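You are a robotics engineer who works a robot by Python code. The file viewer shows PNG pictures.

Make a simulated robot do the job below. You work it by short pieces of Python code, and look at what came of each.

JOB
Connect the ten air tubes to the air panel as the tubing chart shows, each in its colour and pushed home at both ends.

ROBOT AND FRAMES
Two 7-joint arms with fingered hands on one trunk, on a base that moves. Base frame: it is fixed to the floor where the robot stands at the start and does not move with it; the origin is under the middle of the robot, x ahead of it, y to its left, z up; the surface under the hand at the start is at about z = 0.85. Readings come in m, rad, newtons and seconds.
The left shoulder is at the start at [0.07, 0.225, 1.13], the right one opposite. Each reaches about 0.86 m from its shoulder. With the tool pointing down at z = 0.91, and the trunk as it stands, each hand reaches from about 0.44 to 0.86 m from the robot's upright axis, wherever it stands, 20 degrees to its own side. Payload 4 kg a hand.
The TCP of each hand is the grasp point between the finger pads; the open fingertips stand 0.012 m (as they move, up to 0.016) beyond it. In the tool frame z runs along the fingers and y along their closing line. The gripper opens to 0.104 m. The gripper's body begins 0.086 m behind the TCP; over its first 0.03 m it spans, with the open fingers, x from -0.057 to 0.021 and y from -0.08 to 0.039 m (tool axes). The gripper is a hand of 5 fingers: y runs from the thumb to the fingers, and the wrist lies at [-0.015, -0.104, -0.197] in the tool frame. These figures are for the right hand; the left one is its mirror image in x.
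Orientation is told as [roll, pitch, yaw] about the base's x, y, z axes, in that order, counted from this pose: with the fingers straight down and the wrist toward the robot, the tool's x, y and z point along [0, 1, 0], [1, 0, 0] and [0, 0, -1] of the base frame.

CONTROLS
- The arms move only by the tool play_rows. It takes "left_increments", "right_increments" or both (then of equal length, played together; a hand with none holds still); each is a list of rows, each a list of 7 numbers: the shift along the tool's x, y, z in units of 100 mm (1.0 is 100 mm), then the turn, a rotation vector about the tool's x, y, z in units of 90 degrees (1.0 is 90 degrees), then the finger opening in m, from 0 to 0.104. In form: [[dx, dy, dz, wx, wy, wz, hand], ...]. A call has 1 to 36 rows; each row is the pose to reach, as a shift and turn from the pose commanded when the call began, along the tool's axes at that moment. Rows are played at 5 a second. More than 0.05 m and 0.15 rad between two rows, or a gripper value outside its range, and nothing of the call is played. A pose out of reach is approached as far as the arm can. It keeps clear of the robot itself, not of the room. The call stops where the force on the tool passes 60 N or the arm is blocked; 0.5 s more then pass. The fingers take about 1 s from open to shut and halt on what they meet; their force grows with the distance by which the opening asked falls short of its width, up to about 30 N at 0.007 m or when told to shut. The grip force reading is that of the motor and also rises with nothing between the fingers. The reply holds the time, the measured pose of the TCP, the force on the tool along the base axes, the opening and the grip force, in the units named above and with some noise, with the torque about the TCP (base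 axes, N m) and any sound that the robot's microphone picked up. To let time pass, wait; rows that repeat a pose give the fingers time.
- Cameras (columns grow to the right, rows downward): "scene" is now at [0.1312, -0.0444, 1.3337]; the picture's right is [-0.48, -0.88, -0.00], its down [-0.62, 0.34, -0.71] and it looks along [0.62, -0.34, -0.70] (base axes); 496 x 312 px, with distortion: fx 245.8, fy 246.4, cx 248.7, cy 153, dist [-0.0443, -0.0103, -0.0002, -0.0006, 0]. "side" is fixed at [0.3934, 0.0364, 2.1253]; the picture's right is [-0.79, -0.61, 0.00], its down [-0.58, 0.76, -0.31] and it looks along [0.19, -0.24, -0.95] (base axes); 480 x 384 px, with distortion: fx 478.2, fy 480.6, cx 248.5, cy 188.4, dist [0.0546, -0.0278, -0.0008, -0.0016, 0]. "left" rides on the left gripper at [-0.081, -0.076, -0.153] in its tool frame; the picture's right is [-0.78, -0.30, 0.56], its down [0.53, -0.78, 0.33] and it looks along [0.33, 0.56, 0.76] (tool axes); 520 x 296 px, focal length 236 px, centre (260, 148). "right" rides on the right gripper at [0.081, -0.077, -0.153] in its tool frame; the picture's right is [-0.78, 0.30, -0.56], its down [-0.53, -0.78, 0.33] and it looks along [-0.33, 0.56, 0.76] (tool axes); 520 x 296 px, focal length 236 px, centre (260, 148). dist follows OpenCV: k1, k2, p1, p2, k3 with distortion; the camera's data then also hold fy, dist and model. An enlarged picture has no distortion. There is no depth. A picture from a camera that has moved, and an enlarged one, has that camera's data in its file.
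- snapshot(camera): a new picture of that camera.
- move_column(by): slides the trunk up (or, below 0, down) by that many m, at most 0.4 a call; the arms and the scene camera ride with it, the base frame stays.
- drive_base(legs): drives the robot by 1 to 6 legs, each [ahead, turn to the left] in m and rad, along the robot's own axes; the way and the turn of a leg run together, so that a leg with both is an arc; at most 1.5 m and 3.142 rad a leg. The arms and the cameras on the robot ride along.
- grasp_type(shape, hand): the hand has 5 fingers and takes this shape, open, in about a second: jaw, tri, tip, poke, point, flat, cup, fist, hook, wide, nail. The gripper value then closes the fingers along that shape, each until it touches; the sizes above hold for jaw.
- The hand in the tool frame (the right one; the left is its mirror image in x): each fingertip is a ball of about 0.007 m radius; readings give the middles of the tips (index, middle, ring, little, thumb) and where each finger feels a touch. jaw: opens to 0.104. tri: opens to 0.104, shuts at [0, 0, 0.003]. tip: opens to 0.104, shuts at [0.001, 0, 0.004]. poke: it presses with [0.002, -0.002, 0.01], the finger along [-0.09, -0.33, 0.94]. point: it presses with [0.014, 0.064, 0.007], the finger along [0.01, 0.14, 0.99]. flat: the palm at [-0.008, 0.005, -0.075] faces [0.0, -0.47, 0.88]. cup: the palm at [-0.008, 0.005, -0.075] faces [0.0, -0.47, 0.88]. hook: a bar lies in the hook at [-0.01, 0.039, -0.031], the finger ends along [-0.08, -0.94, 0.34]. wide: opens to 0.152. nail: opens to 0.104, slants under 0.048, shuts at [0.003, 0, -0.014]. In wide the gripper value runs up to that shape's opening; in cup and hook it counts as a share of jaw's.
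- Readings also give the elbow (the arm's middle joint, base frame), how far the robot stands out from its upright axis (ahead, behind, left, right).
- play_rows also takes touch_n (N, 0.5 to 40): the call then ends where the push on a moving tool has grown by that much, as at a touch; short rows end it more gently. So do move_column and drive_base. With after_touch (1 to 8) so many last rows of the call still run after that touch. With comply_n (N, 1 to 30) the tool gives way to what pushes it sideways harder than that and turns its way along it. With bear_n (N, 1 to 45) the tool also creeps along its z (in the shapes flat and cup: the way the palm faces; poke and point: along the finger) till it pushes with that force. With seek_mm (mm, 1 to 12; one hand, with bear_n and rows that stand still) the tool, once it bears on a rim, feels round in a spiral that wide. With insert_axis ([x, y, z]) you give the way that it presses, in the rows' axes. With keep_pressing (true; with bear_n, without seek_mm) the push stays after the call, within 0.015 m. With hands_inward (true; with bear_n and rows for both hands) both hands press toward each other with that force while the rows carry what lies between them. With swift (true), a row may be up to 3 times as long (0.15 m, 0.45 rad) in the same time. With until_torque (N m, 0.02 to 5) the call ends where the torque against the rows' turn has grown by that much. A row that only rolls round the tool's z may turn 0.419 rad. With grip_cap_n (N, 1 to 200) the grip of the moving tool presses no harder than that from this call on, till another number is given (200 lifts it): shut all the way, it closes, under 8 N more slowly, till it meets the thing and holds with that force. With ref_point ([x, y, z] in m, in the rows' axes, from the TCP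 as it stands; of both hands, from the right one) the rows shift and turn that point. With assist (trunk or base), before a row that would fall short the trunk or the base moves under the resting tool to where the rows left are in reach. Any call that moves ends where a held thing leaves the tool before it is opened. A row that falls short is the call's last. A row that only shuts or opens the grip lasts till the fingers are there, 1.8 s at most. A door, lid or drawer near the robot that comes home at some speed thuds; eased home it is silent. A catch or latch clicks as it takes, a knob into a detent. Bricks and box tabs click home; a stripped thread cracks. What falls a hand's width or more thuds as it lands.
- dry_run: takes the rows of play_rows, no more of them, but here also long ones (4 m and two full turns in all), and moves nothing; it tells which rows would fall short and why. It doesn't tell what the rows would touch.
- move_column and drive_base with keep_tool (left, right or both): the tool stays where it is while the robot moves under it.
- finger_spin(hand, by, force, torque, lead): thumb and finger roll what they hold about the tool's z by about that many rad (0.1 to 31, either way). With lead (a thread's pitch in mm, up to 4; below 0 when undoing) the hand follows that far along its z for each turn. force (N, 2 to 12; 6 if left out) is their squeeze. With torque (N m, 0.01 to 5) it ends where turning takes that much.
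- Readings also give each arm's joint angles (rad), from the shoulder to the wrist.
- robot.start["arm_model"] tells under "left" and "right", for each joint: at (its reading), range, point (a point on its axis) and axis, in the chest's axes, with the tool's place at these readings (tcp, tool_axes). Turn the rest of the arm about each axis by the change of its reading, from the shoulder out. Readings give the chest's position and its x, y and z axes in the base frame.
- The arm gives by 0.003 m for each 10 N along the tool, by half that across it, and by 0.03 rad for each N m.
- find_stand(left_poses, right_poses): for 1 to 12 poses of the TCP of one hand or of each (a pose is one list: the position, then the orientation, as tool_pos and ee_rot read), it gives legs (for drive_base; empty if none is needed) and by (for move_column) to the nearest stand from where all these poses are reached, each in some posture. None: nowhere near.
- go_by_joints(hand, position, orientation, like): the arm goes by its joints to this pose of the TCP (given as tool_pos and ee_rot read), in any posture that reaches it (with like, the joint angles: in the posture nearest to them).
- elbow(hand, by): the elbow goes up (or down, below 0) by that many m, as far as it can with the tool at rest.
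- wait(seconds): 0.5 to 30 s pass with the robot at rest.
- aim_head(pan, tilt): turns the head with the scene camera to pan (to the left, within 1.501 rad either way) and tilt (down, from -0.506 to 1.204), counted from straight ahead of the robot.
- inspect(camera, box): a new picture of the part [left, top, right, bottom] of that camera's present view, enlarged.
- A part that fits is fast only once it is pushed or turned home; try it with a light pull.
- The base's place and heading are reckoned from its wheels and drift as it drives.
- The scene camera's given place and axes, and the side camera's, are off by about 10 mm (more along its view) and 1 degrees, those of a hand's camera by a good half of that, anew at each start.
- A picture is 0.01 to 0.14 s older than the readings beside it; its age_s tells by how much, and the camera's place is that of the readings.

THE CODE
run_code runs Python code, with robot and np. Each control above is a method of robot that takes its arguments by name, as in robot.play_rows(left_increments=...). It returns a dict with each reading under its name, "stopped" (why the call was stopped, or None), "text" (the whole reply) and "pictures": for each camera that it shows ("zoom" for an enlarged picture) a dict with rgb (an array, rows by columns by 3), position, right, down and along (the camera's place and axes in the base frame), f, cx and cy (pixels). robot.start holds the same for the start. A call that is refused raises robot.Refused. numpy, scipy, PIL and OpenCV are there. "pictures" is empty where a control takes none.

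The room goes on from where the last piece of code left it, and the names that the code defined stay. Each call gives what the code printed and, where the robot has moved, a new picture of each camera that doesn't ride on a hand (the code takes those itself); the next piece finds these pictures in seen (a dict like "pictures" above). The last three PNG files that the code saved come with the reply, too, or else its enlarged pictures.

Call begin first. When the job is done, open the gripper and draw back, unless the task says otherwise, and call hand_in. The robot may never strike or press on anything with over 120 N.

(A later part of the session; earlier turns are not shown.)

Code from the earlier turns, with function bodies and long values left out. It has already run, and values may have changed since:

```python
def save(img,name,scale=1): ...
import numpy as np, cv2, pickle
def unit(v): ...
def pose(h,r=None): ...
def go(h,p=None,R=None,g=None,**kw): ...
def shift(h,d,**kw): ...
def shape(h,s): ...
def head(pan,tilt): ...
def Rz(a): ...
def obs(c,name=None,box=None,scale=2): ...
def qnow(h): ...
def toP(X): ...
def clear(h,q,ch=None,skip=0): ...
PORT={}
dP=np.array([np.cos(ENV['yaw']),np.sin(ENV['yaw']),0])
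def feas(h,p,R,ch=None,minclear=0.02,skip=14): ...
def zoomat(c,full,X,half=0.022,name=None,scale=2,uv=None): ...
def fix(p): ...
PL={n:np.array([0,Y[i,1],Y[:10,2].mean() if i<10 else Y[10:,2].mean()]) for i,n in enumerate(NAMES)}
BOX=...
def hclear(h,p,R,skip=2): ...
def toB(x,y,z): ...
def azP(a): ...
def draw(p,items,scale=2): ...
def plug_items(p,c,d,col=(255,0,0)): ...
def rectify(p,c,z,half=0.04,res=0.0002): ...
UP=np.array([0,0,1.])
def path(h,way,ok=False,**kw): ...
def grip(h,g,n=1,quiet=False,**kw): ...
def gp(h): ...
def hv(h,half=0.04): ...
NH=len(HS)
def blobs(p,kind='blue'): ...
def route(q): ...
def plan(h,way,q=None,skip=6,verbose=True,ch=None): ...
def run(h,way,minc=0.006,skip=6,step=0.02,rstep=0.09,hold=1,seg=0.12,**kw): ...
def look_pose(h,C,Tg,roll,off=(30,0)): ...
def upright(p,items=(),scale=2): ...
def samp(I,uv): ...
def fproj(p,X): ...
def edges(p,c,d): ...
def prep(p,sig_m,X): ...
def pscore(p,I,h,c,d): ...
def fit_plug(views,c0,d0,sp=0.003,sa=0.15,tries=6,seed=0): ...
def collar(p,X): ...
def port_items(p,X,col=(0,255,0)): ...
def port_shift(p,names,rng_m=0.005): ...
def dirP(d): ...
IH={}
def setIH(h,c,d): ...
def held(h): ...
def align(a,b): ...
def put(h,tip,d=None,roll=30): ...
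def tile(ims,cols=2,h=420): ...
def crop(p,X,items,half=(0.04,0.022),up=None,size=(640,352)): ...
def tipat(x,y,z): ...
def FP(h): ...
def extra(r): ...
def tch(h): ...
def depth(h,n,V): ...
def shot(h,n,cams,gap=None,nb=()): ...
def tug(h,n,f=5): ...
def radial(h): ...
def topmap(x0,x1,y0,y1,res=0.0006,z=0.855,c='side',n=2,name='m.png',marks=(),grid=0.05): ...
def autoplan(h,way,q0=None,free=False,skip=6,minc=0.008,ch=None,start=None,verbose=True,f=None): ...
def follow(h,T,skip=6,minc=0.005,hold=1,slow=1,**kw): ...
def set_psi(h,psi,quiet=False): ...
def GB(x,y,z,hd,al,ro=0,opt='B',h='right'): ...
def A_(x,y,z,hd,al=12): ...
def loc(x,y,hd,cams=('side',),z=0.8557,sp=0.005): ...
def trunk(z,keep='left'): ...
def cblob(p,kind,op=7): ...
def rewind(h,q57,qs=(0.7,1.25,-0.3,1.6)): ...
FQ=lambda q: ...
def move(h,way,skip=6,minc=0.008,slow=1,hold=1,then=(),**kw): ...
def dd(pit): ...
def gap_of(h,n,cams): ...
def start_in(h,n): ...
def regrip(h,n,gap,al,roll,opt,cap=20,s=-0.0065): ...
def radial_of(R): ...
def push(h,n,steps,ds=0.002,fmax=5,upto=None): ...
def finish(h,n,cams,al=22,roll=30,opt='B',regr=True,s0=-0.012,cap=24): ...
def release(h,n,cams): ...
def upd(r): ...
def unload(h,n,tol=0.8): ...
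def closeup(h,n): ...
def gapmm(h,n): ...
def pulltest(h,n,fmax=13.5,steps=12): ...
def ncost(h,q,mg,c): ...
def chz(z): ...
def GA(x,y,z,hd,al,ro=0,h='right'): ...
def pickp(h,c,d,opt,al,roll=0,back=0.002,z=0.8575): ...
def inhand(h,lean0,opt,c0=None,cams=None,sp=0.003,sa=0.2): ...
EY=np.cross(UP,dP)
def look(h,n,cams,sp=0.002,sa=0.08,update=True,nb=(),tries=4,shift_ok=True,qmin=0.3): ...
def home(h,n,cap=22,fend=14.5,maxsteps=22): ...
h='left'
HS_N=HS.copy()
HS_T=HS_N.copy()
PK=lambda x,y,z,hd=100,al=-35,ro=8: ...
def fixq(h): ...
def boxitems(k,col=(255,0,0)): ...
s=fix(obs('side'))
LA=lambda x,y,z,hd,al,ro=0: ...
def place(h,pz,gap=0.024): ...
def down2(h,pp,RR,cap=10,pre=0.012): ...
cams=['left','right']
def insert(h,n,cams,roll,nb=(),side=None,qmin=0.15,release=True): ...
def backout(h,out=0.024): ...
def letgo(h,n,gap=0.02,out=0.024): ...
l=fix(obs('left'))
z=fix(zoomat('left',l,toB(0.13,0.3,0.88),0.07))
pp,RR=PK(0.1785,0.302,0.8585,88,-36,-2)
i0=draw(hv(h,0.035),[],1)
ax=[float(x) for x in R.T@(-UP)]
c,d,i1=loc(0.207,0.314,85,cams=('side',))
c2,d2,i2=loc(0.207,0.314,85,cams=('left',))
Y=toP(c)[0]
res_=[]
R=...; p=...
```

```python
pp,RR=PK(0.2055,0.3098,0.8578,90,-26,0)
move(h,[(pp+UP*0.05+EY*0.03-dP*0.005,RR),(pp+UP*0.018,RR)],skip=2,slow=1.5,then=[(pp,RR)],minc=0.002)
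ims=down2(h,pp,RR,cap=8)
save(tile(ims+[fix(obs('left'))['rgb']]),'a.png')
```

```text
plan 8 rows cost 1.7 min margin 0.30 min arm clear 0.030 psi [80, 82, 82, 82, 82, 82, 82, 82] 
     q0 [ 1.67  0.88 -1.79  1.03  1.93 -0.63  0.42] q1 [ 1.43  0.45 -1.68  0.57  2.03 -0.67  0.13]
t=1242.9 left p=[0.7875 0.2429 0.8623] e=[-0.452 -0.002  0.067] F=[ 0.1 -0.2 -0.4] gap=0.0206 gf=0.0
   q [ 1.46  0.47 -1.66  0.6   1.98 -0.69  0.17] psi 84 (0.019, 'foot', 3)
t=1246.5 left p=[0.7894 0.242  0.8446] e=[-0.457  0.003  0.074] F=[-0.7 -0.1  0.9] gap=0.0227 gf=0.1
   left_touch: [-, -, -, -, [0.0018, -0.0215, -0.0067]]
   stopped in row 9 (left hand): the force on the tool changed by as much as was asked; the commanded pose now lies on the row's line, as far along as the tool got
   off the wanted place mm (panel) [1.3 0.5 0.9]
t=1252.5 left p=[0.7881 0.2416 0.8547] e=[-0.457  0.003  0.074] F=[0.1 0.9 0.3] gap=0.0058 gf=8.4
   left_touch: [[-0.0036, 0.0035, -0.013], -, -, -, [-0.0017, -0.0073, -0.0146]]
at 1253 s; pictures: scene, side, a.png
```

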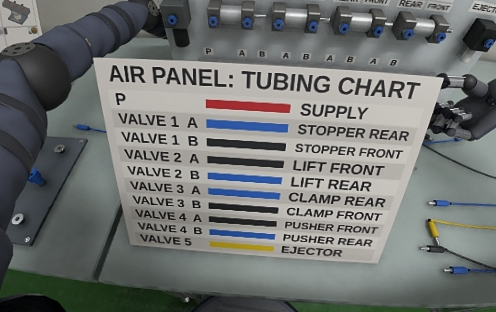

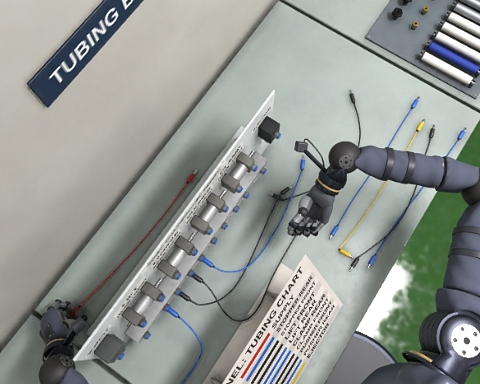

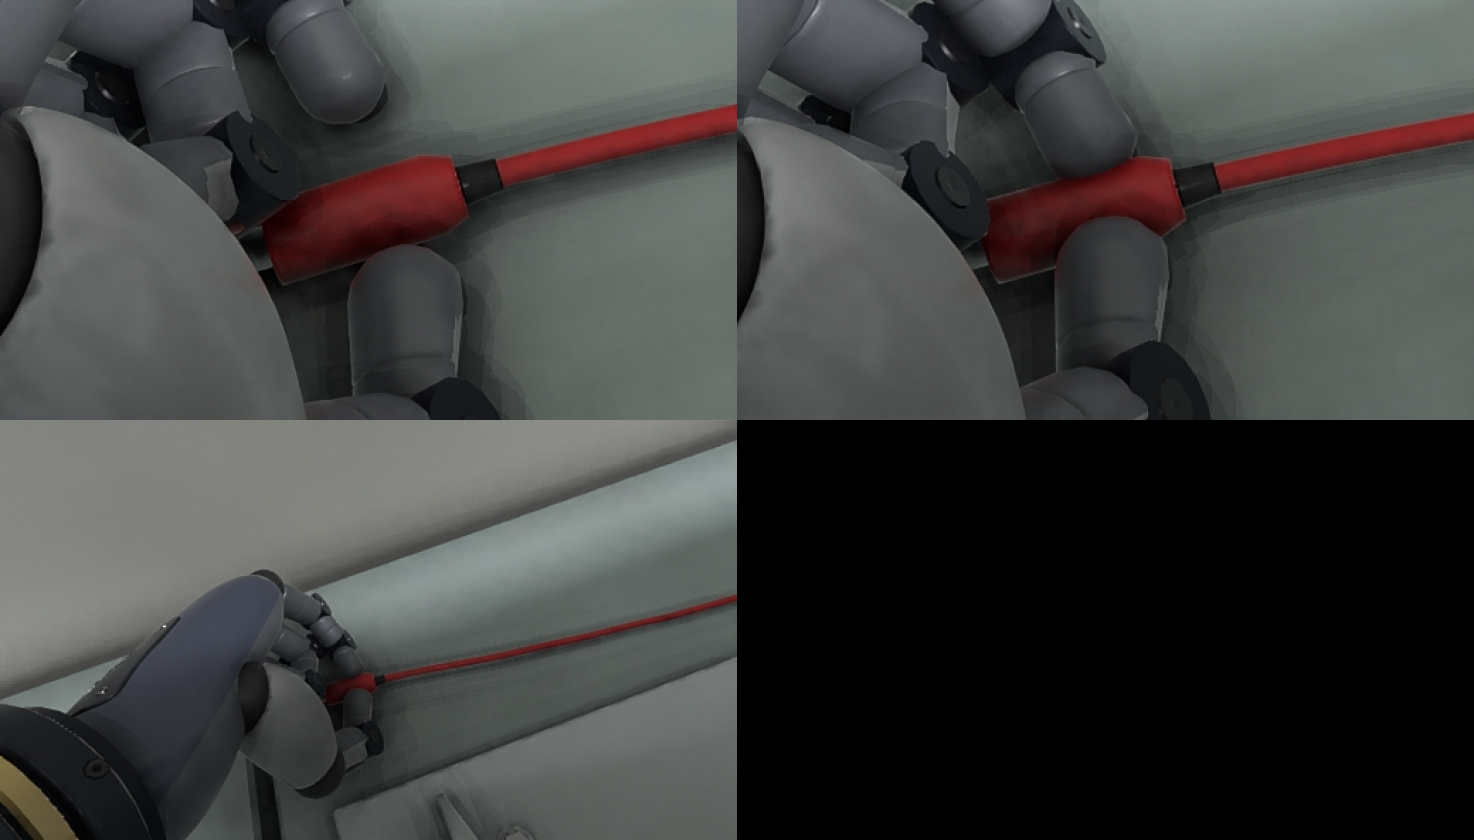

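```python
UPW=[LA(0.21,0.345,0.93,95,-24,4),LA(0.215,0.385,1.0,97,-16,12),LA(0.215,0.405,1.09,95,-8,18)]
move(h,UPW,skip=2,slow=1.5,minc=0.003)
trunk(1.43,'right'); fixq('right')
head(0.4,0.78)
OUTW=[LA(0.19,0.50,1.395,90,0,18),LA(0.12,0.57,1.39,60,20,15),LA(0.07,0.595,1.385,30,30,15)]
LAY=[LA(0.06,0.58,1.32,30,30,15),LA(0.0,0.49,1.23,20,22,15),LA(-0.055,0.39,1.11,10,15,15),LA(-0.068,0.31,0.98,5,12,10),LA(-0.06,0.28,0.895,0,12,0)]
move(h,OUTW,skip=2,then=LAY,slow=2,minc=0.002); upd(robot.wait(seconds=4))
a=fix(obs('scene')); upd(robot.wait(seconds=0.6)); b=fix(obs('scene'))
it=[(toB(0.07,0.595,0.85),(255,0,0)),(toB(0.07,0.595,0.89),(255,255,0))]
save(tile([draw(a,it),draw(b,it)],h=560),'a.png')
```

```text
plan 11 rows cost 1.7 min margin 0.30 min arm clear 0.031 psi [85, 82, 82, 82, 82, 82, 82, 82, 82, 82, 82] 
     q0 [ 1.44  0.46 -1.63  0.58  1.97 -0.7   0.16] q1 [ 1.86  0.68 -1.79  0.95  1.44 -0.75  0.56]
t=1255.4 left p=[0.7941 0.3432 1.0776] e=[-0.136 -0.309  0.153] F=[ 0.5  0.2 -0.3] gap=0.0056 gf=7.9
   left_touch: [[-0.0038, 0.004, -0.0127], -, -, -, [-0.0027, -0.0072, -0.0126]]
   q [ 1.92  0.67 -1.9   0.95  1.52 -0.72  0.57] psi 77 (0.04, 'plate', 22)
   trunk 1.4297 None (0.041, 'wall', 4) (0.052, 'uports', 22)
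   plan 39 rows cost 1.6 min margin 0.30 min arm clear 0.069 psi [77, 82, 82, 82, 82, 82, 82, 82, 82, 82, 82, 82, 82] 
     q0 [ 1.92  0.67 -1.91  0.95  1.53 -0.72  0.56] q1 [ 0.9   0.69 -1.6   1.16  2.05 -0.54 -1.62]
t=1270.3 left p=[0.6424 0.522  1.375 ] e=[ 0.516 -0.253 -0.983] F=[-0.6  0.5  0.4] gap=0.0043 gf=7.6
   left_touch: [[-0.0065, 0.0027, -0.0095], -, -, -, [-0.006, -0.0081, -0.0093]]
   q [ 2.07  1.22 -2.01  1.09  2.43 -0.91 -1.48] psi 87 (0.198, 'wall', 14)
at 1275 s; pictures: scene, side, a.png
```

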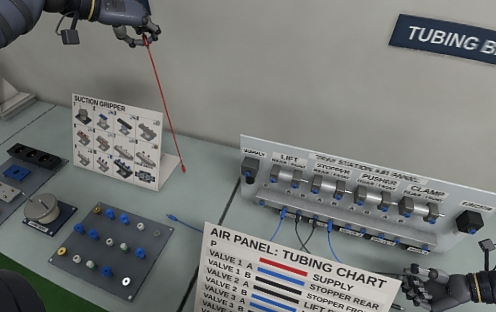

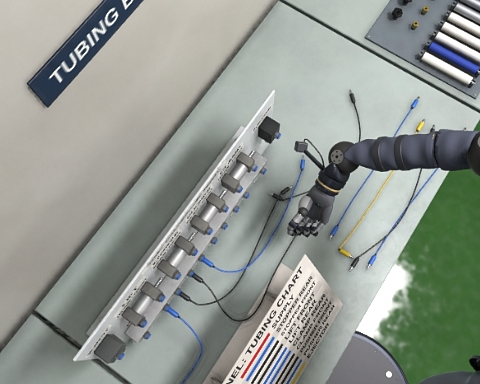

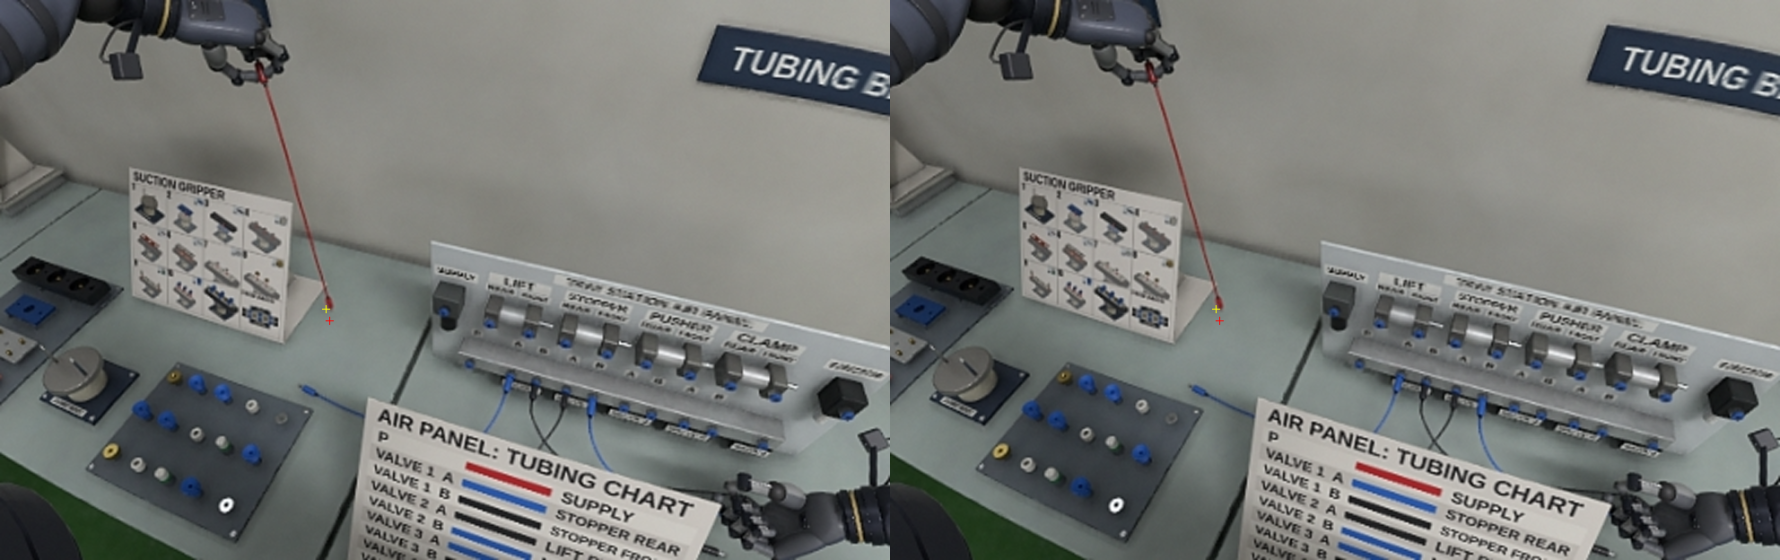

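```python
move(h,LAY,skip=2,slow=1.5,minc=0.002)
head(0.25,0.9)
save(tile([fix(obs('left'))['rgb'],obs('scene')['rgb'],obs('right',None,[100,100,280,240])['rgb']],h=520),'a.png')
```

```text
plan 25 rows cost 0.8 min margin 0.30 min arm clear 0.069 psi [86, 82, 82, 82, 82, 82, 82, 82, 82, 82, 82, 82, 82] 
     q0 [ 2.07  1.22 -2.01  1.09  2.43 -0.91 -1.48] q1 [ 0.9   0.69 -1.6   1.16  2.05 -0.54 -1.62]
t=1282.3 left p=[0.529  0.1947 0.8807] e=[ 0.209 -0.003 -1.505] F=[0.2 0.6 0.6] gap=0.0038 gf=7.5
   left_touch: [[-0.0006, 0.0032, -0.0086], -, -, -, [-0.0031, -0.0079, -0.0112]]
   q [ 1.03  0.68 -1.84  1.16  2.33 -0.45 -1.75] psi 72 (0.014, 'lports', 14)
at 1283 s; pictures: scene, side, a.png
```

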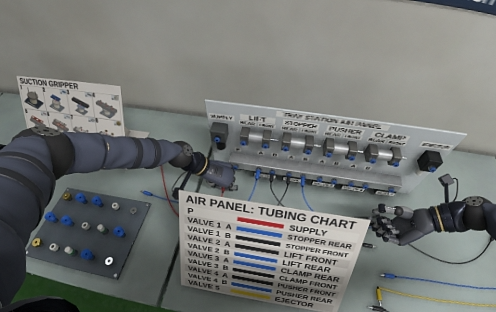

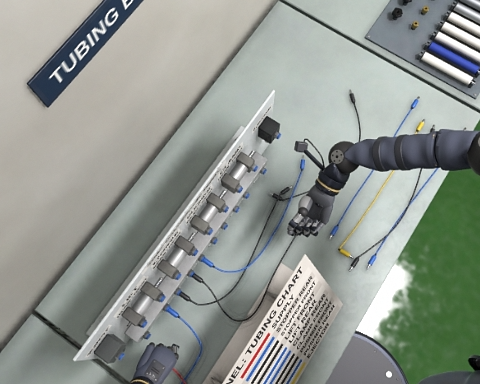

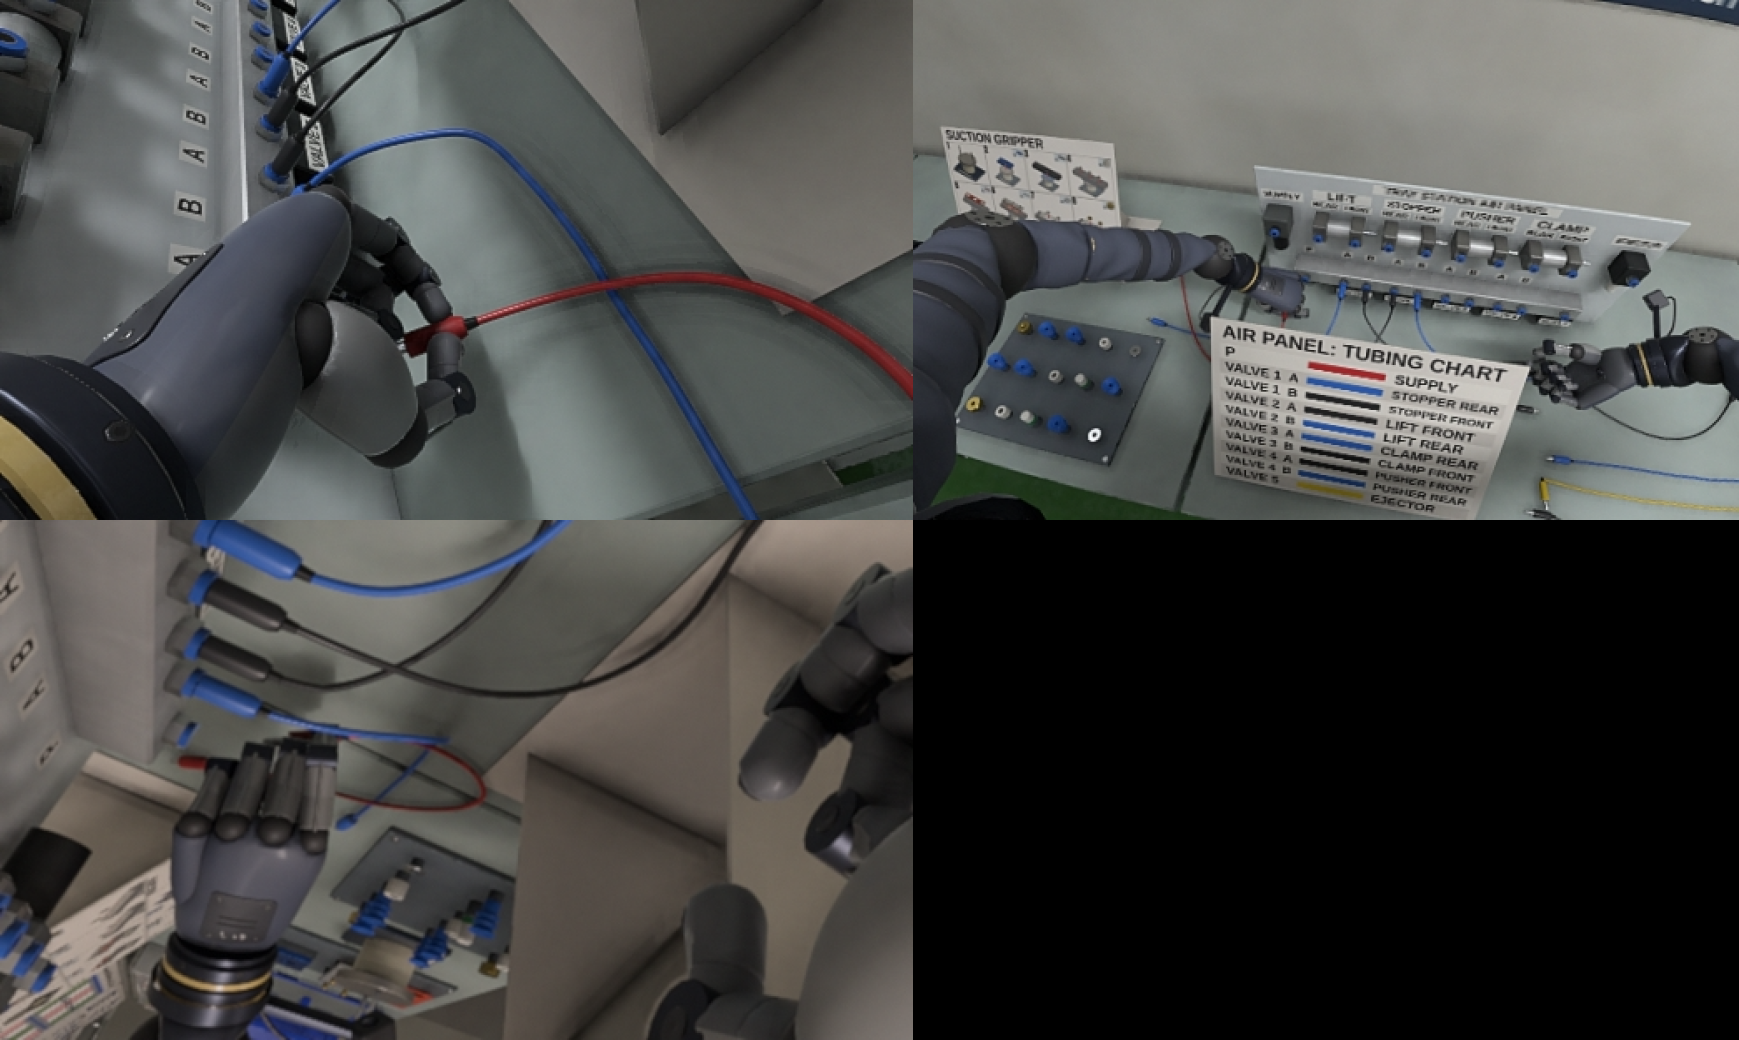

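```python
place(h,LA(-0.056,0.28,0.853,0,14,0))
trunk(1.34,'both'); fixq('right'); fixq('left')
def loc2(x,y,hd,cams,kind,z=0.8557,half=0.04):
    """rough place from the colour of the sleeve in the first camera, then the edge fit"""
    v=fix(zoomat(cams[0],fix(obs(cams[0])),toB(x,y,z),half)); im,G=rectify(v,toB(x,y,z),z); m=blobs({'rgb':im},kind)
    m=cv2.morphologyEx(m,cv2.MORPH_OPEN,cv2.getStructuringElement(cv2.MORPH_ELLIPSE,(37,37)))
    if m.sum(): Y=toP(G[m>0].mean(0))[0]; print('   blob',Y); x,y=Y[:2]
    return loc(x,y,hd,cams,z,0.003)
run(h,[LA(-0.06,0.30,0.895,0,22,8)],skip=2,step=0.01,minc=0.002)
c,d,ims=loc2(-0.045,0.28,0,('left','right'),'red')
save(tile(ims+[fix(obs('left'))['rgb']]),'a.png')
```

```text
t=1286.5 left p=[0.5351 0.1958 0.8487] e=[ 0.232 -0.002 -1.504] F=[0.7 0.  0.7] gap=0.0039 gf=9.0
   left_touch: [[-0.0007, 0.0025, -0.0104], -, -, -, [-0.0018, -0.0065, -0.0111]]
   stopped in row 13 (left hand): the force on the tool changed by as much as was asked; the commanded pose now lies on the row's line, as far along as the tool got
   grip point [-0.0552  0.2801  0.8615]
   trunk 1.3435 None (0.012, 'lports', 14) (0.052, 'uports', 22)
t=1292.7 left p=[0.5296 0.2135 0.8825] e=[ 0.386 -0.138 -1.505] F=[-0.6 -0.2  0. ] gap=0.0246 gf=0.0
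   q [ 1.033  0.939 -1.716  1.484  2.381 -0.363 -1.901] psi 75 (0.033, 'lports', 14)
   blob [-0.0453  0.2737  0.8557]
   plug at [-0.049   0.2747  0.8557] heading -5.1 score 0.57
at 1293 s; pictures: scene, side, a.png
```

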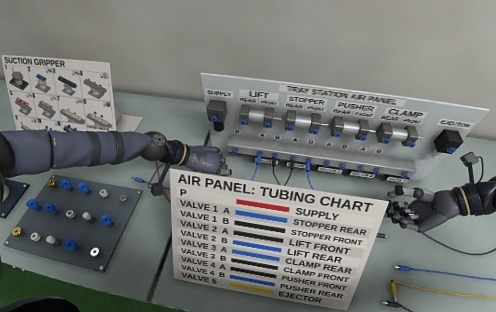

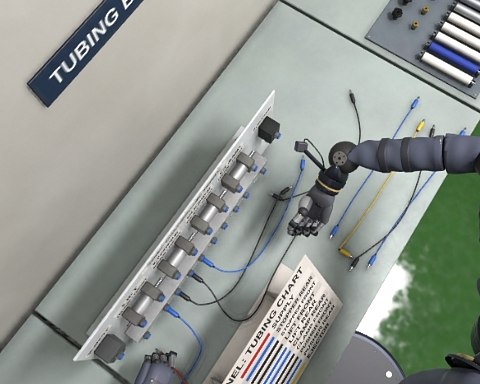

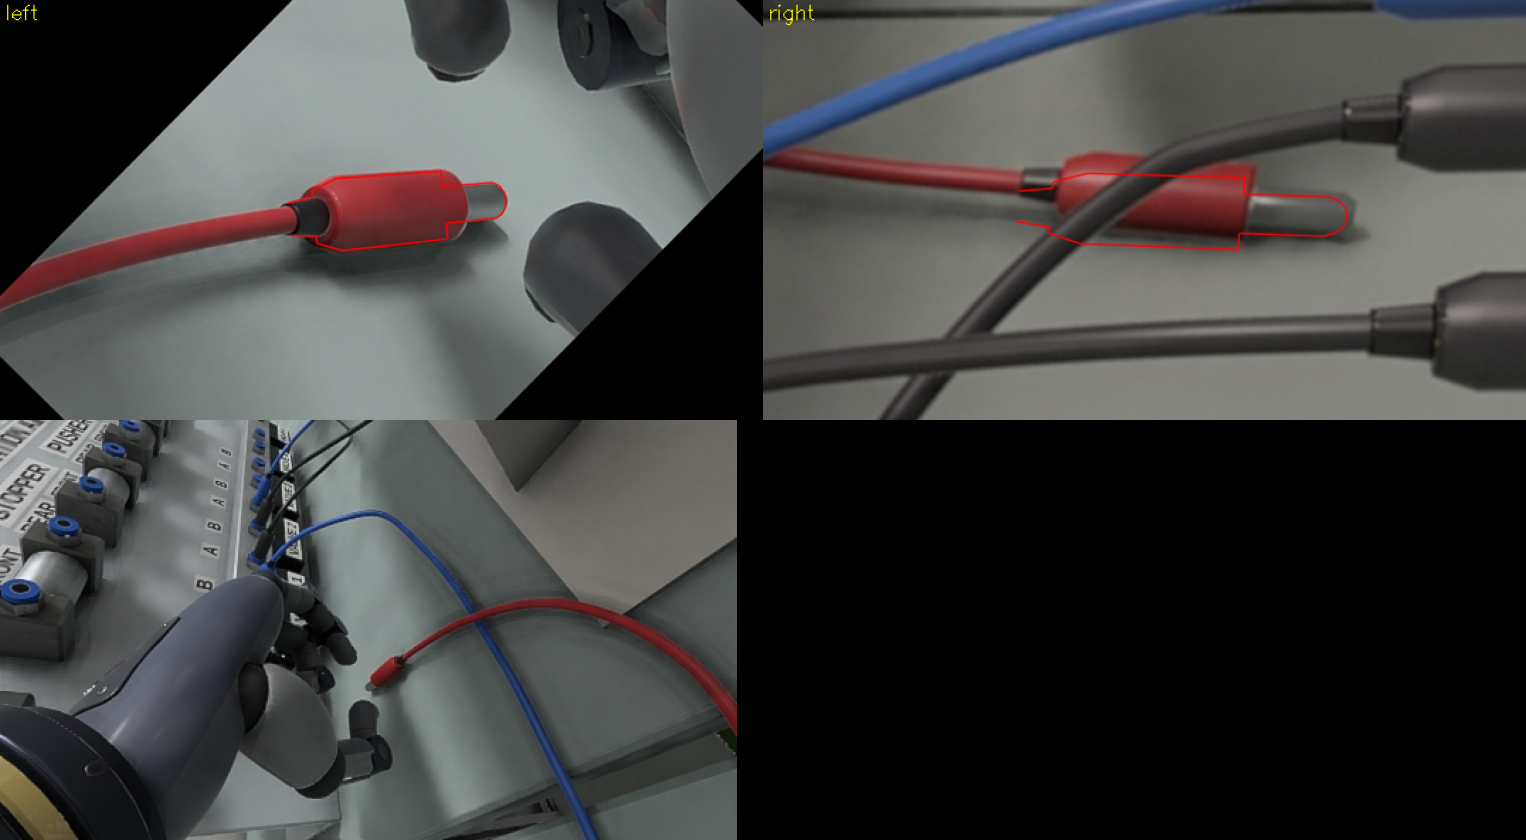

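```python
n='P'
c=c+EY*0.001
pp,RR=pickp(h,c,d,'A',30,0,0.008)
IH[h]=(np.array([0.001,-0.001,-0.0085]),unit([0.87,0,0.49]))
W=[put(h,PORT[n]-dP*0.022+EY*0.012-UP*0.03,dP,8),put(h,PORT[n]-dP*0.010,dP,15)]
move(h,[(pp+UP*0.018,RR)],skip=2,slow=2,minc=0.002,then=[(pp,RR)]+W+[put(h,PORT[n]+dP*0.016,dP,15)])
i0=down2(h,pp,RR)
move(h,W,skip=2,slow=2,minc=0.002,then=[put(h,PORT[n]+dP*0.016,dP,15)])
ims,tip,V=look(h,n,cams,sp=0.003,sa=0.15,tries=6,qmin=0.2)
save(tile(i0+ims),'a.png')
```

```text
plan 9 rows cost 1.2 min margin 0.61 min arm clear 0.061 psi [82, 82, 82, 82, 90, 90, 90, 90, 90] 
     q0 [ 0.9   0.94 -1.51  1.48  2.16 -0.43 -1.76] q1 [ 0.88  0.87 -1.4   1.46  2.26 -0.36 -1.87]
t=1294.1 left p=[0.537  0.191  0.8662] e=[ 0.53   0.    -1.589] F=[ 0.8 -0.4  0.6] gap=0.0246 gf=0.1
   q [ 1.15  0.85 -1.94  1.52  2.17 -0.15 -1.79] psi 70 (0.021, 'table', 2)
t=1297.8 left p=[0.535  0.1898 0.8476] e=[ 0.518 -0.003 -1.599] F=[-0.1 -0.9  2.2] gap=0.0241 gf=0.0
   left_touch: [[-0.0059, 0.0145, -0.006], -, -, -, -]
   stopped in row 9 (left hand): the force on the tool changed by as much as was asked; the commanded pose now lies on the row's line, as far along as the tool got
   off the wanted place mm (panel) [-2.  -1.4  0.5]
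t=1303.4 left p=[0.5361 0.1907 0.8589] e=[ 0.52  -0.002 -1.595] F=[-0.5  0.3 -0.2] gap=0.0048 gf=3.7
   left_touch: [[0.0, 0.005, -0.008], -, -, -, [0.0, -0.0072, -0.0101]]
   plan 6 rows cost 1.2 min margin 0.61 min arm clear 0.061 psi [82, 90, 90, 90, 90, 90] 
     q0 [ 0.91  0.87 -1.59  1.49  1.8  -0.3  -1.58] q1 [ 0.88  0.87 -1.4   1.46  2.26 -0.36 -1.87]
t=1306.5 left p=[0.5494 0.166  0.9229] e=[ 0.51  -0.264 -1.5  ] F=[0.1 0.3 0.1] gap=0.0048 gf=5.3
   left_touch: [[-0.0007, 0.0035, -0.0076], -, -, -, [-0.0004, -0.0072, -0.0099]]
   q [ 0.69  0.9  -1.18  1.58  1.95 -0.4  -1.66] psi 97 (0.037, 'uports', 15)
   left shift mm [ 1.4 -1.4] q 0.23
   right shift mm [0.4 1.4] q 0.53
   tip-port mm [-9.8  0.   0.4] yaw,pitch [ 2.2 -0.6] score [0.447, 0.445, 0.444]
   in hand [ 0.0021  0.0004 -0.0088] [ 0.8721 -0.0365  0.488 ] lean 29.2
at 1307 s; pictures: scene, side, a.png
```

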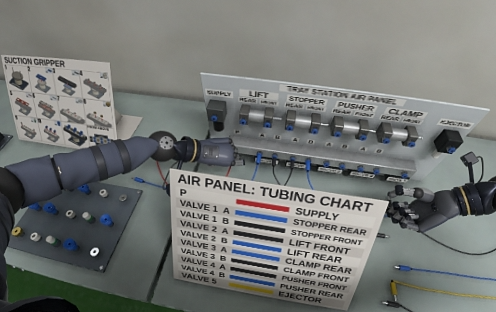

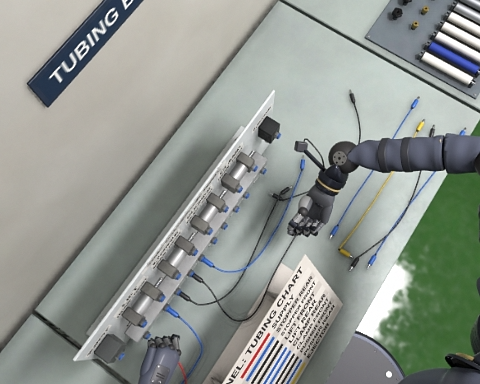

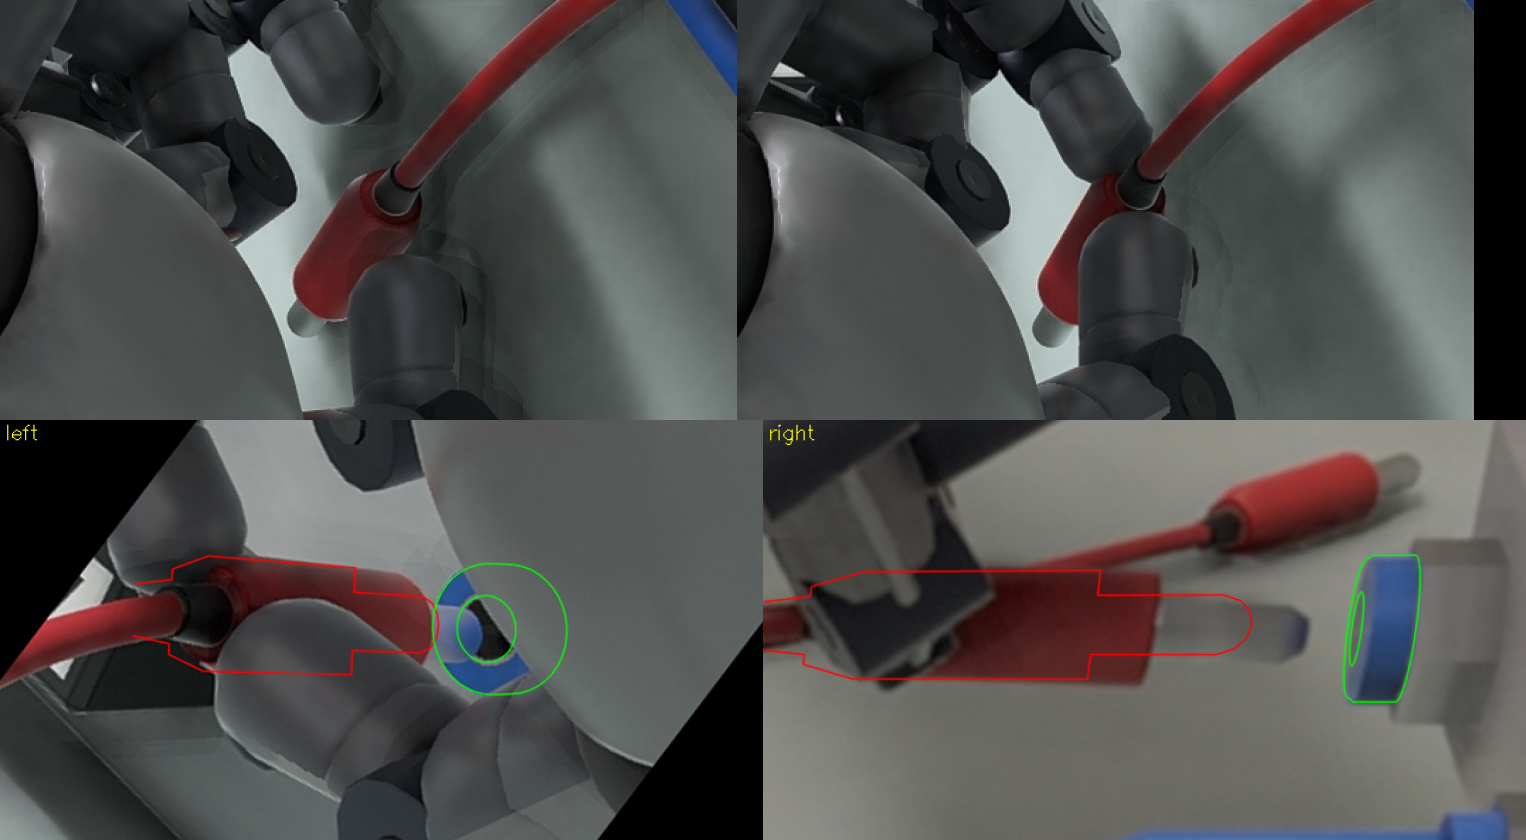

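```python
def fit_wide(V,c,d,sp,sa,offs=(-0.005,0,0.005)):
    best=None; L=[prep(p,0.0002,c) for p in V]
    for o in offs:
        c1,d1,sc=fit_plug(V,c+d*o,d,sp,sa,3); raw=np.mean([pscore(p,I,hh,c1,d1) for p,(I,hh) in zip(V,L)])
        if best is None or raw>best[0]: best=(raw,c1,d1,sc)
    return best[1],best[2],best[3]
def look(h,n,cams,sp=0.002,sa=0.08,update=True,nb=(),tries=4,shift_ok=True,qmin=0.2,wide=False):
    c,d=held(h); X=(c+PORT[n])/2 if np.linalg.norm(c-PORT[n])<0.06 else c; V=[]; txt=''
    for k in cams:
        v=fix(zoomat(k,fix(obs(k)),X,0.03))
        if shift_ok:
            w,s,q=port_shift(v,[n,*nb] if k!=h else [n]); txt+=f'  {k} shift {s.round(1)} q {q:.2f}'
            if q>qmin: v=w
        V.append(v)
    c,d,sc=fit_wide(V,c,d,sp,sa) if wide else fit_plug(V,c,d,sp,sa,tries); tip=toP(c+d*0.029)[0]-PL[n]
    print(' ',txt,'\n   tip-port mm',(tip*1000).round(1),'yaw,pitch',dirP(d),'score',[float(s) for s in sc[:2]])
    if update: setIH(h,c,d)
    return [crop(v,X,plug_items(v,c,d)+port_items(v,PORT[n])) for v in V],tip,V
ims,tip,V=look(h,n,cams,sp=0.003,sa=0.12,wide=True)
save(tile(ims),'a.png')
```

```text
left shift [ 1.5 -1.4] q 0.23  right shift [0.4 1.4] q 0.53 
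   tip-port mm [-4.4  0.2 -0.6] yaw,pitch [ 2.2 -2.7] score [0.568, 0.568]
   in hand [ 0.0069  0.0003 -0.0062] [ 0.8536 -0.0473  0.5188] lean 31.3
at 1307 s; pictures: a.png
```

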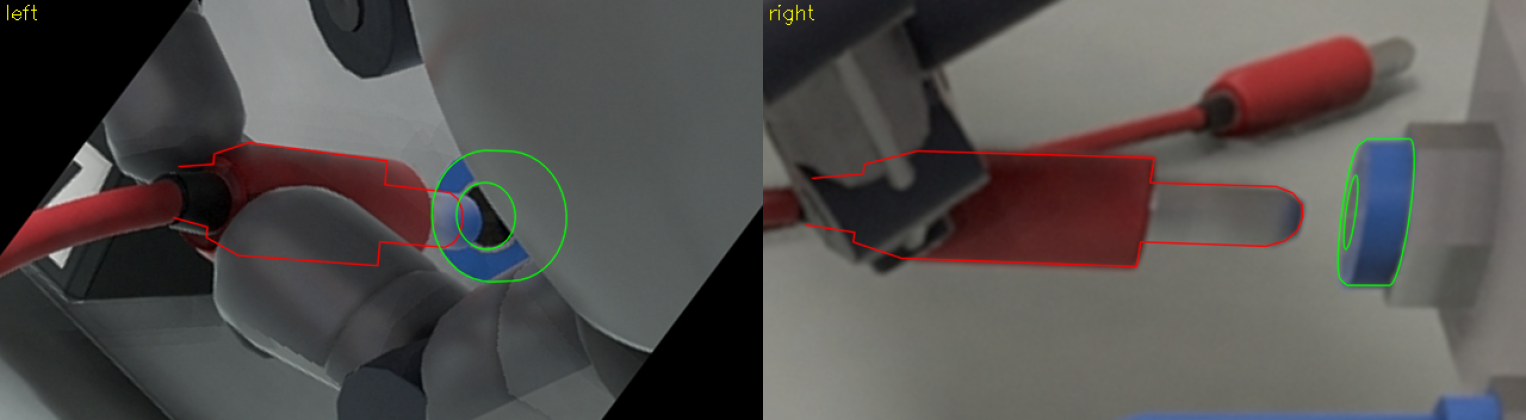

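```python
insert(h,n,cams,15)
```

```text
left shift [ 0.7 -0.8] q 0.22  right shift [0.6 1.4] q 0.53 
   tip-port mm [-5.1  0.6 -0.2] yaw,pitch [0.8 0.4] score [0.552, 0.552]
   in hand [ 0.006   0.     -0.0049] [ 0.8555 -0.0505  0.5154] lean 31.0
   push (mm:N) 0.5:-0.3 | 2.3:-0.0 | 4.5:0.4  F [-0.4  0.3 -0.3] gf 4.1 gap 0.0046
   push (mm:N) 4.0:2.5 | 5.5:4.5 | 8.4:3.1 | 9.2:5.1 | 9.7:6.9  F [-6.9 -0.5 -0.2] gf 13.0 gap 0.0047
   stem showing 5.5
   ** 1321.8 heard: snap
   home (mm:N) 10.1:8.7 | 13.3:7.7 | 14.0:8.6 | 16.1:9.0* | 17.6:10.2* | 17.8:12.6* | 17.5:14.6*  F [-14.6  -0.    0.2] gf 22.4 gap 0.0041
   unloaded [ 0.3 -0.9 -0.8]
t=1333.5 left p=[0.5551 0.1726 0.9473] e=[ 0.556 -0.262 -1.561] F=[-0.4 -0.1 -0.1] gap=0.0203 gf=0.1
   q [ 0.681  0.923 -1.117  1.59   1.997 -0.469 -1.742] psi 98 (0.023, 'uports', 15)
   SNAP ['1A', '1B', '2A', '2B', 'P']
at 1334 s; pictures: scene, side, a.png
```

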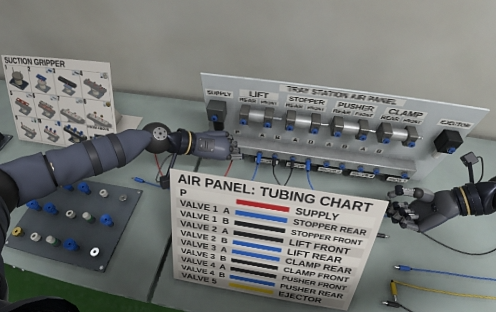

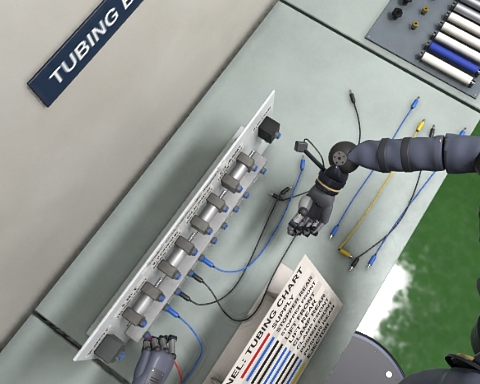

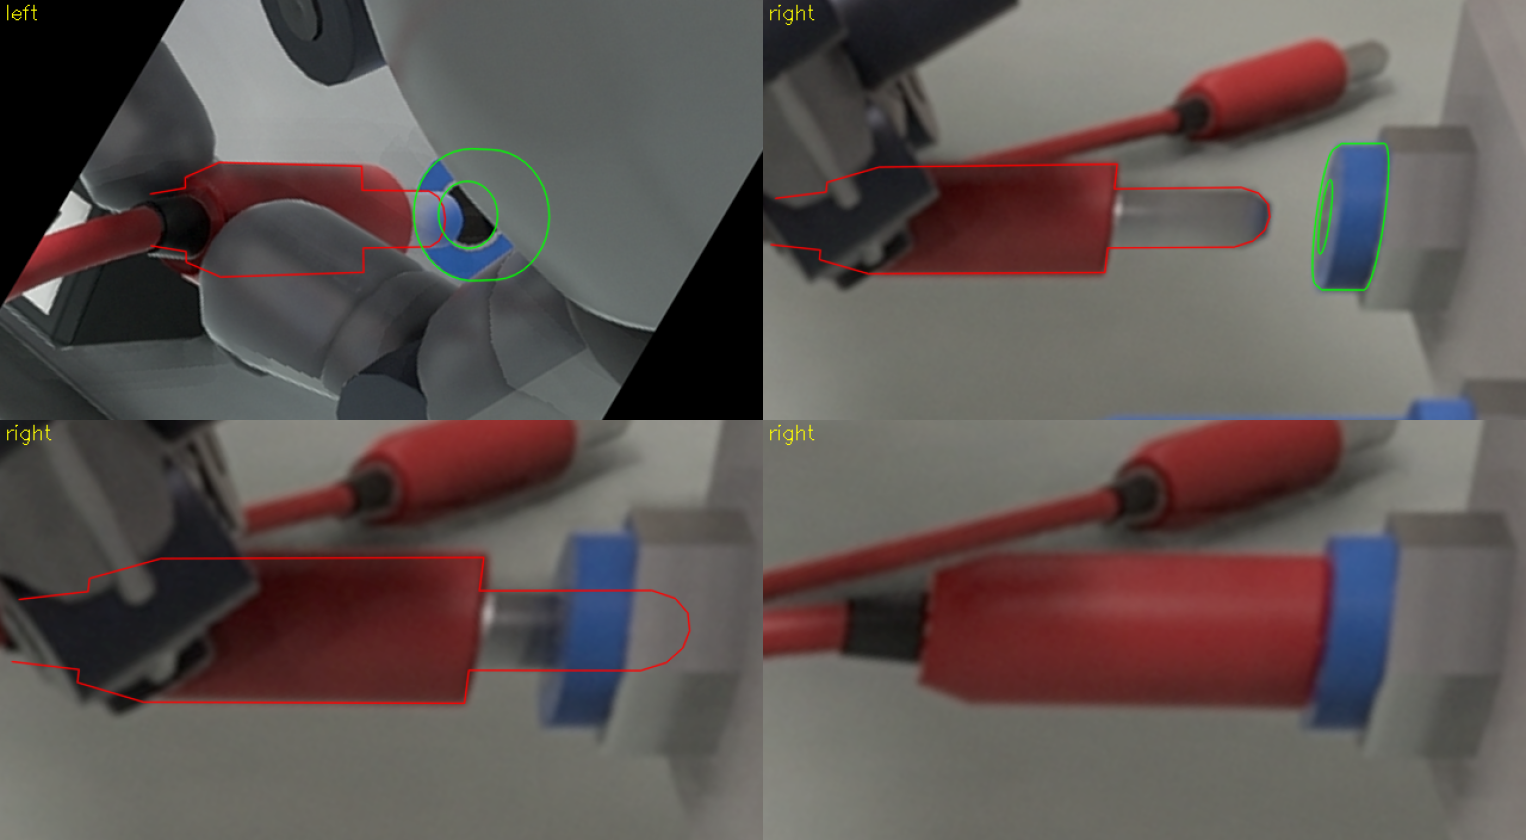

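```python
move(h,[LA(-0.06,0.30,0.99,0,22,15),LA(-0.06,0.38,1.10,10,10,15),LA(-0.04,0.48,1.30,50,15,10)],skip=2,minc=0.003)
trunk(1.43,'right'); head(0.4,0.9)
topmap(-0.3,0.3,0.0,0.8,res=0.0008,c='scene',n=2,name='m.png')
topmap(-0.3,0.1,-0.5,0.4,res=0.0008,c='side',n=2,name='a.png')
```

```text
plan 16 rows cost 2.6 min margin 0.30 min arm clear 0.077 psi [98, 97, 97, 97, 97, 97, 97, 97, 97, 97, 97, 105, 105, 112, 112, 112] 
     q0 [ 0.68  0.92 -1.12  1.59  2.   -0.47 -1.74] q1 [ 1.04  1.36 -0.58  1.84  1.53 -1.2  -0.28]
t=1337.6 left p=[0.5384 0.3988 1.2866] e=[ 0.265 -0.173 -0.627] F=[-0.2 -0.5 -0.2] gap=0.0202 gf=0.0
   q [ 1.27  1.41 -0.86  1.84  1.57 -1.13 -0.27] psi 108 (0.191, 'plate', 2)
   trunk 1.4309 None (0.246, 'rib', 22) (0.051, 'uports', 22)
at 1341 s; pictures: scene, side, m.png, a.png
```

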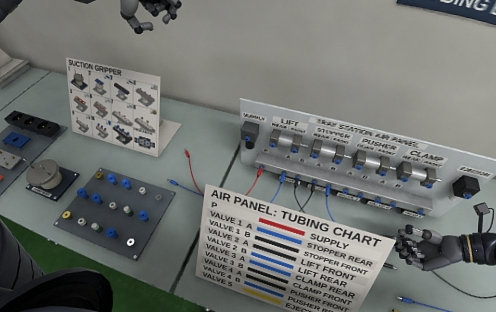

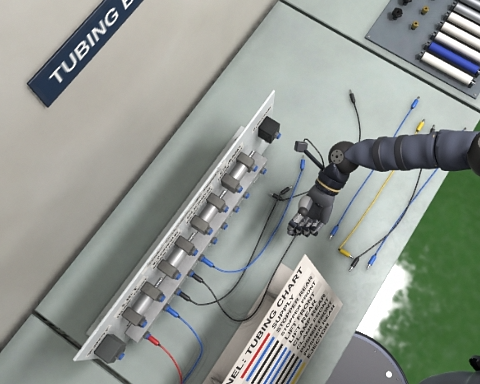

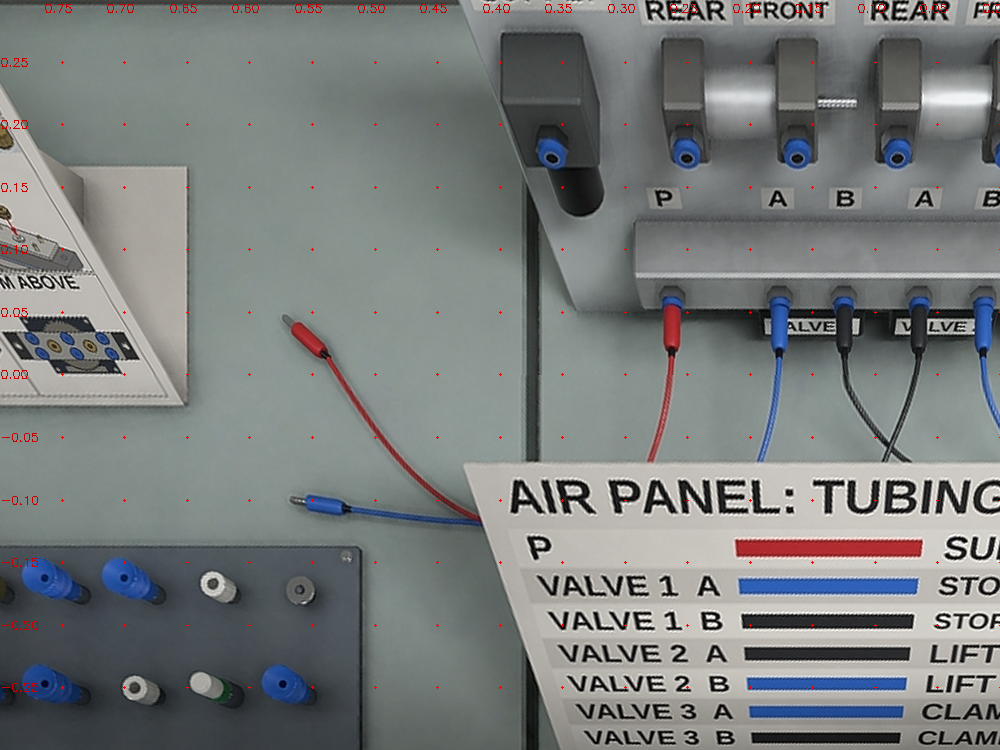

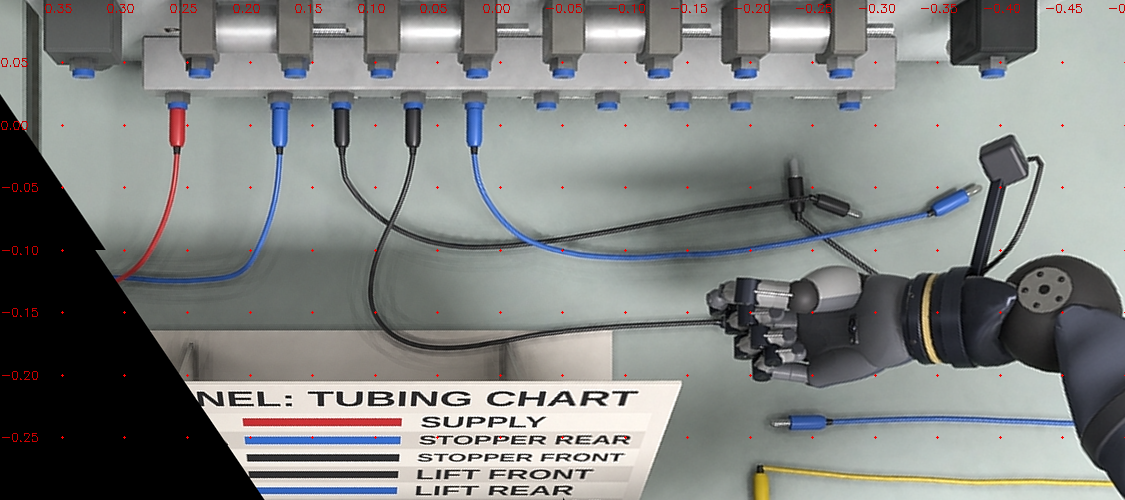

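```python
BOX['board2']=([-0.38,0.51,0.8],[-0.138,0.836,0.857]); BOX['parts2']=([-0.38,0.545,0.8],[-0.16,0.836,0.90])
def viewpose(h,c,d,opt,al,roll=0,up=0.032):
    pp,RR=pickp(h,c,d,opt,al,roll,0.008); y=unit(RR[:,1]*[1,1,0]); return pp+UP*up-y*0.018-d*0.004,RR
def see(h,c,d,kind=None,sp=0.003):
    Y=toP(c)[0]; hd=dirP(d)[0]
    c,d,ims=loc2(Y[0],Y[1],hd,(h,),kind) if kind else loc(Y[0],Y[1],hd,(h,),sp=sp)
    y=unit(pose(h)[1][:,1]*[1,1,0]); return c-y*0.0015,d,ims
c=toB(0.03,0.553,0.8557); d=azP(42)
vp=viewpose(h,c,d,'A',15)
move(h,[(vp[0]+UP*0.12,vp[1]),vp],skip=2,then=[pickp(h,c,d,'A',15,0,0.006),pickp(h,toB(0.09,0.585,0),azP(45),'A',15,0,0.006)],minc=0.001)
grip(h,0.024,n=2,quiet=True)
c,d,i0=see(h,c,d,'red')
save(tile(i0+[fix(obs('left'))['rgb']]),'a.png')
```

```text
no posture at row 19 of 23 [0.0317 0.5526 0.8449]
Traceback (most recent call last):
  File "code166", line 10, in <module>
    move(h,[(vp[0]+UP*0.12,vp[1]),vp],skip=2,then=[pickp(h,c,d,'A',15,0,0.006),pickp(h,toB(0.09,0.585,0),azP(45),'A',15,0,0.006)],minc=0.001)
    ~~~~^^^^^^^^^^^^^^^^^^^^^^^^^^^^^^^^^^^^^^^^^^^^^^^^^^^^^^^^^^^^^^^^^^^^^^^^^^^^^^^^^^^^^^^^^^^^^^^^^^^^^^^^^^^^^^^^^^^^^^^^^^^^^^^^^^^^^
  File "code89", line 5, in move
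    if T is None: raise Halt('no plan')
                  ^^^^^^^^^^^^^^^^^^^^^
Halt: no plan
at 1341 s; pictures: none, as the robot has not moved
```

```python
trunk(1.28,'right'); fixq('right'); fixq('left')
move(h,[(vp[0]+UP*0.12,vp[1]),vp],skip=2,then=[pickp(h,c,d,'A',15,0,0.006),pickp(h,toB(0.09,0.585,0),azP(45),'A',15,0,0.006)],minc=0.001)
grip(h,0.024,n=2,quiet=True)
c,d,i0=see(h,c,d,'red')
save(tile(i0+[fix(obs('left'))['rgb']]),'a.png')
```

```text
trunk 1.2786 None (0.15, 'plate', 2) (0.052, 'uports', 22)
   hand too near at row 17 [0.0718 0.574  0.8449] (-0.012, 'stand2', 21)
Traceback (most recent call last):
  File "code167", line 2, in <module>
    move(h,[(vp[0]+UP*0.12,vp[1]),vp],skip=2,then=[pickp(h,c,d,'A',15,0,0.006),pickp(h,toB(0.09,0.585,0),azP(45),'A',15,0,0.006)],minc=0.001)
    ~~~~^^^^^^^^^^^^^^^^^^^^^^^^^^^^^^^^^^^^^^^^^^^^^^^^^^^^^^^^^^^^^^^^^^^^^^^^^^^^^^^^^^^^^^^^^^^^^^^^^^^^^^^^^^^^^^^^^^^^^^^^^^^^^^^^^^^^^
  File "code89", line 5, in move
    if T is None: raise Halt('no plan')
                  ^^^^^^^^^^^^^^^^^^^^^
Halt: no plan
at 1343 s; pictures: scene, side
```

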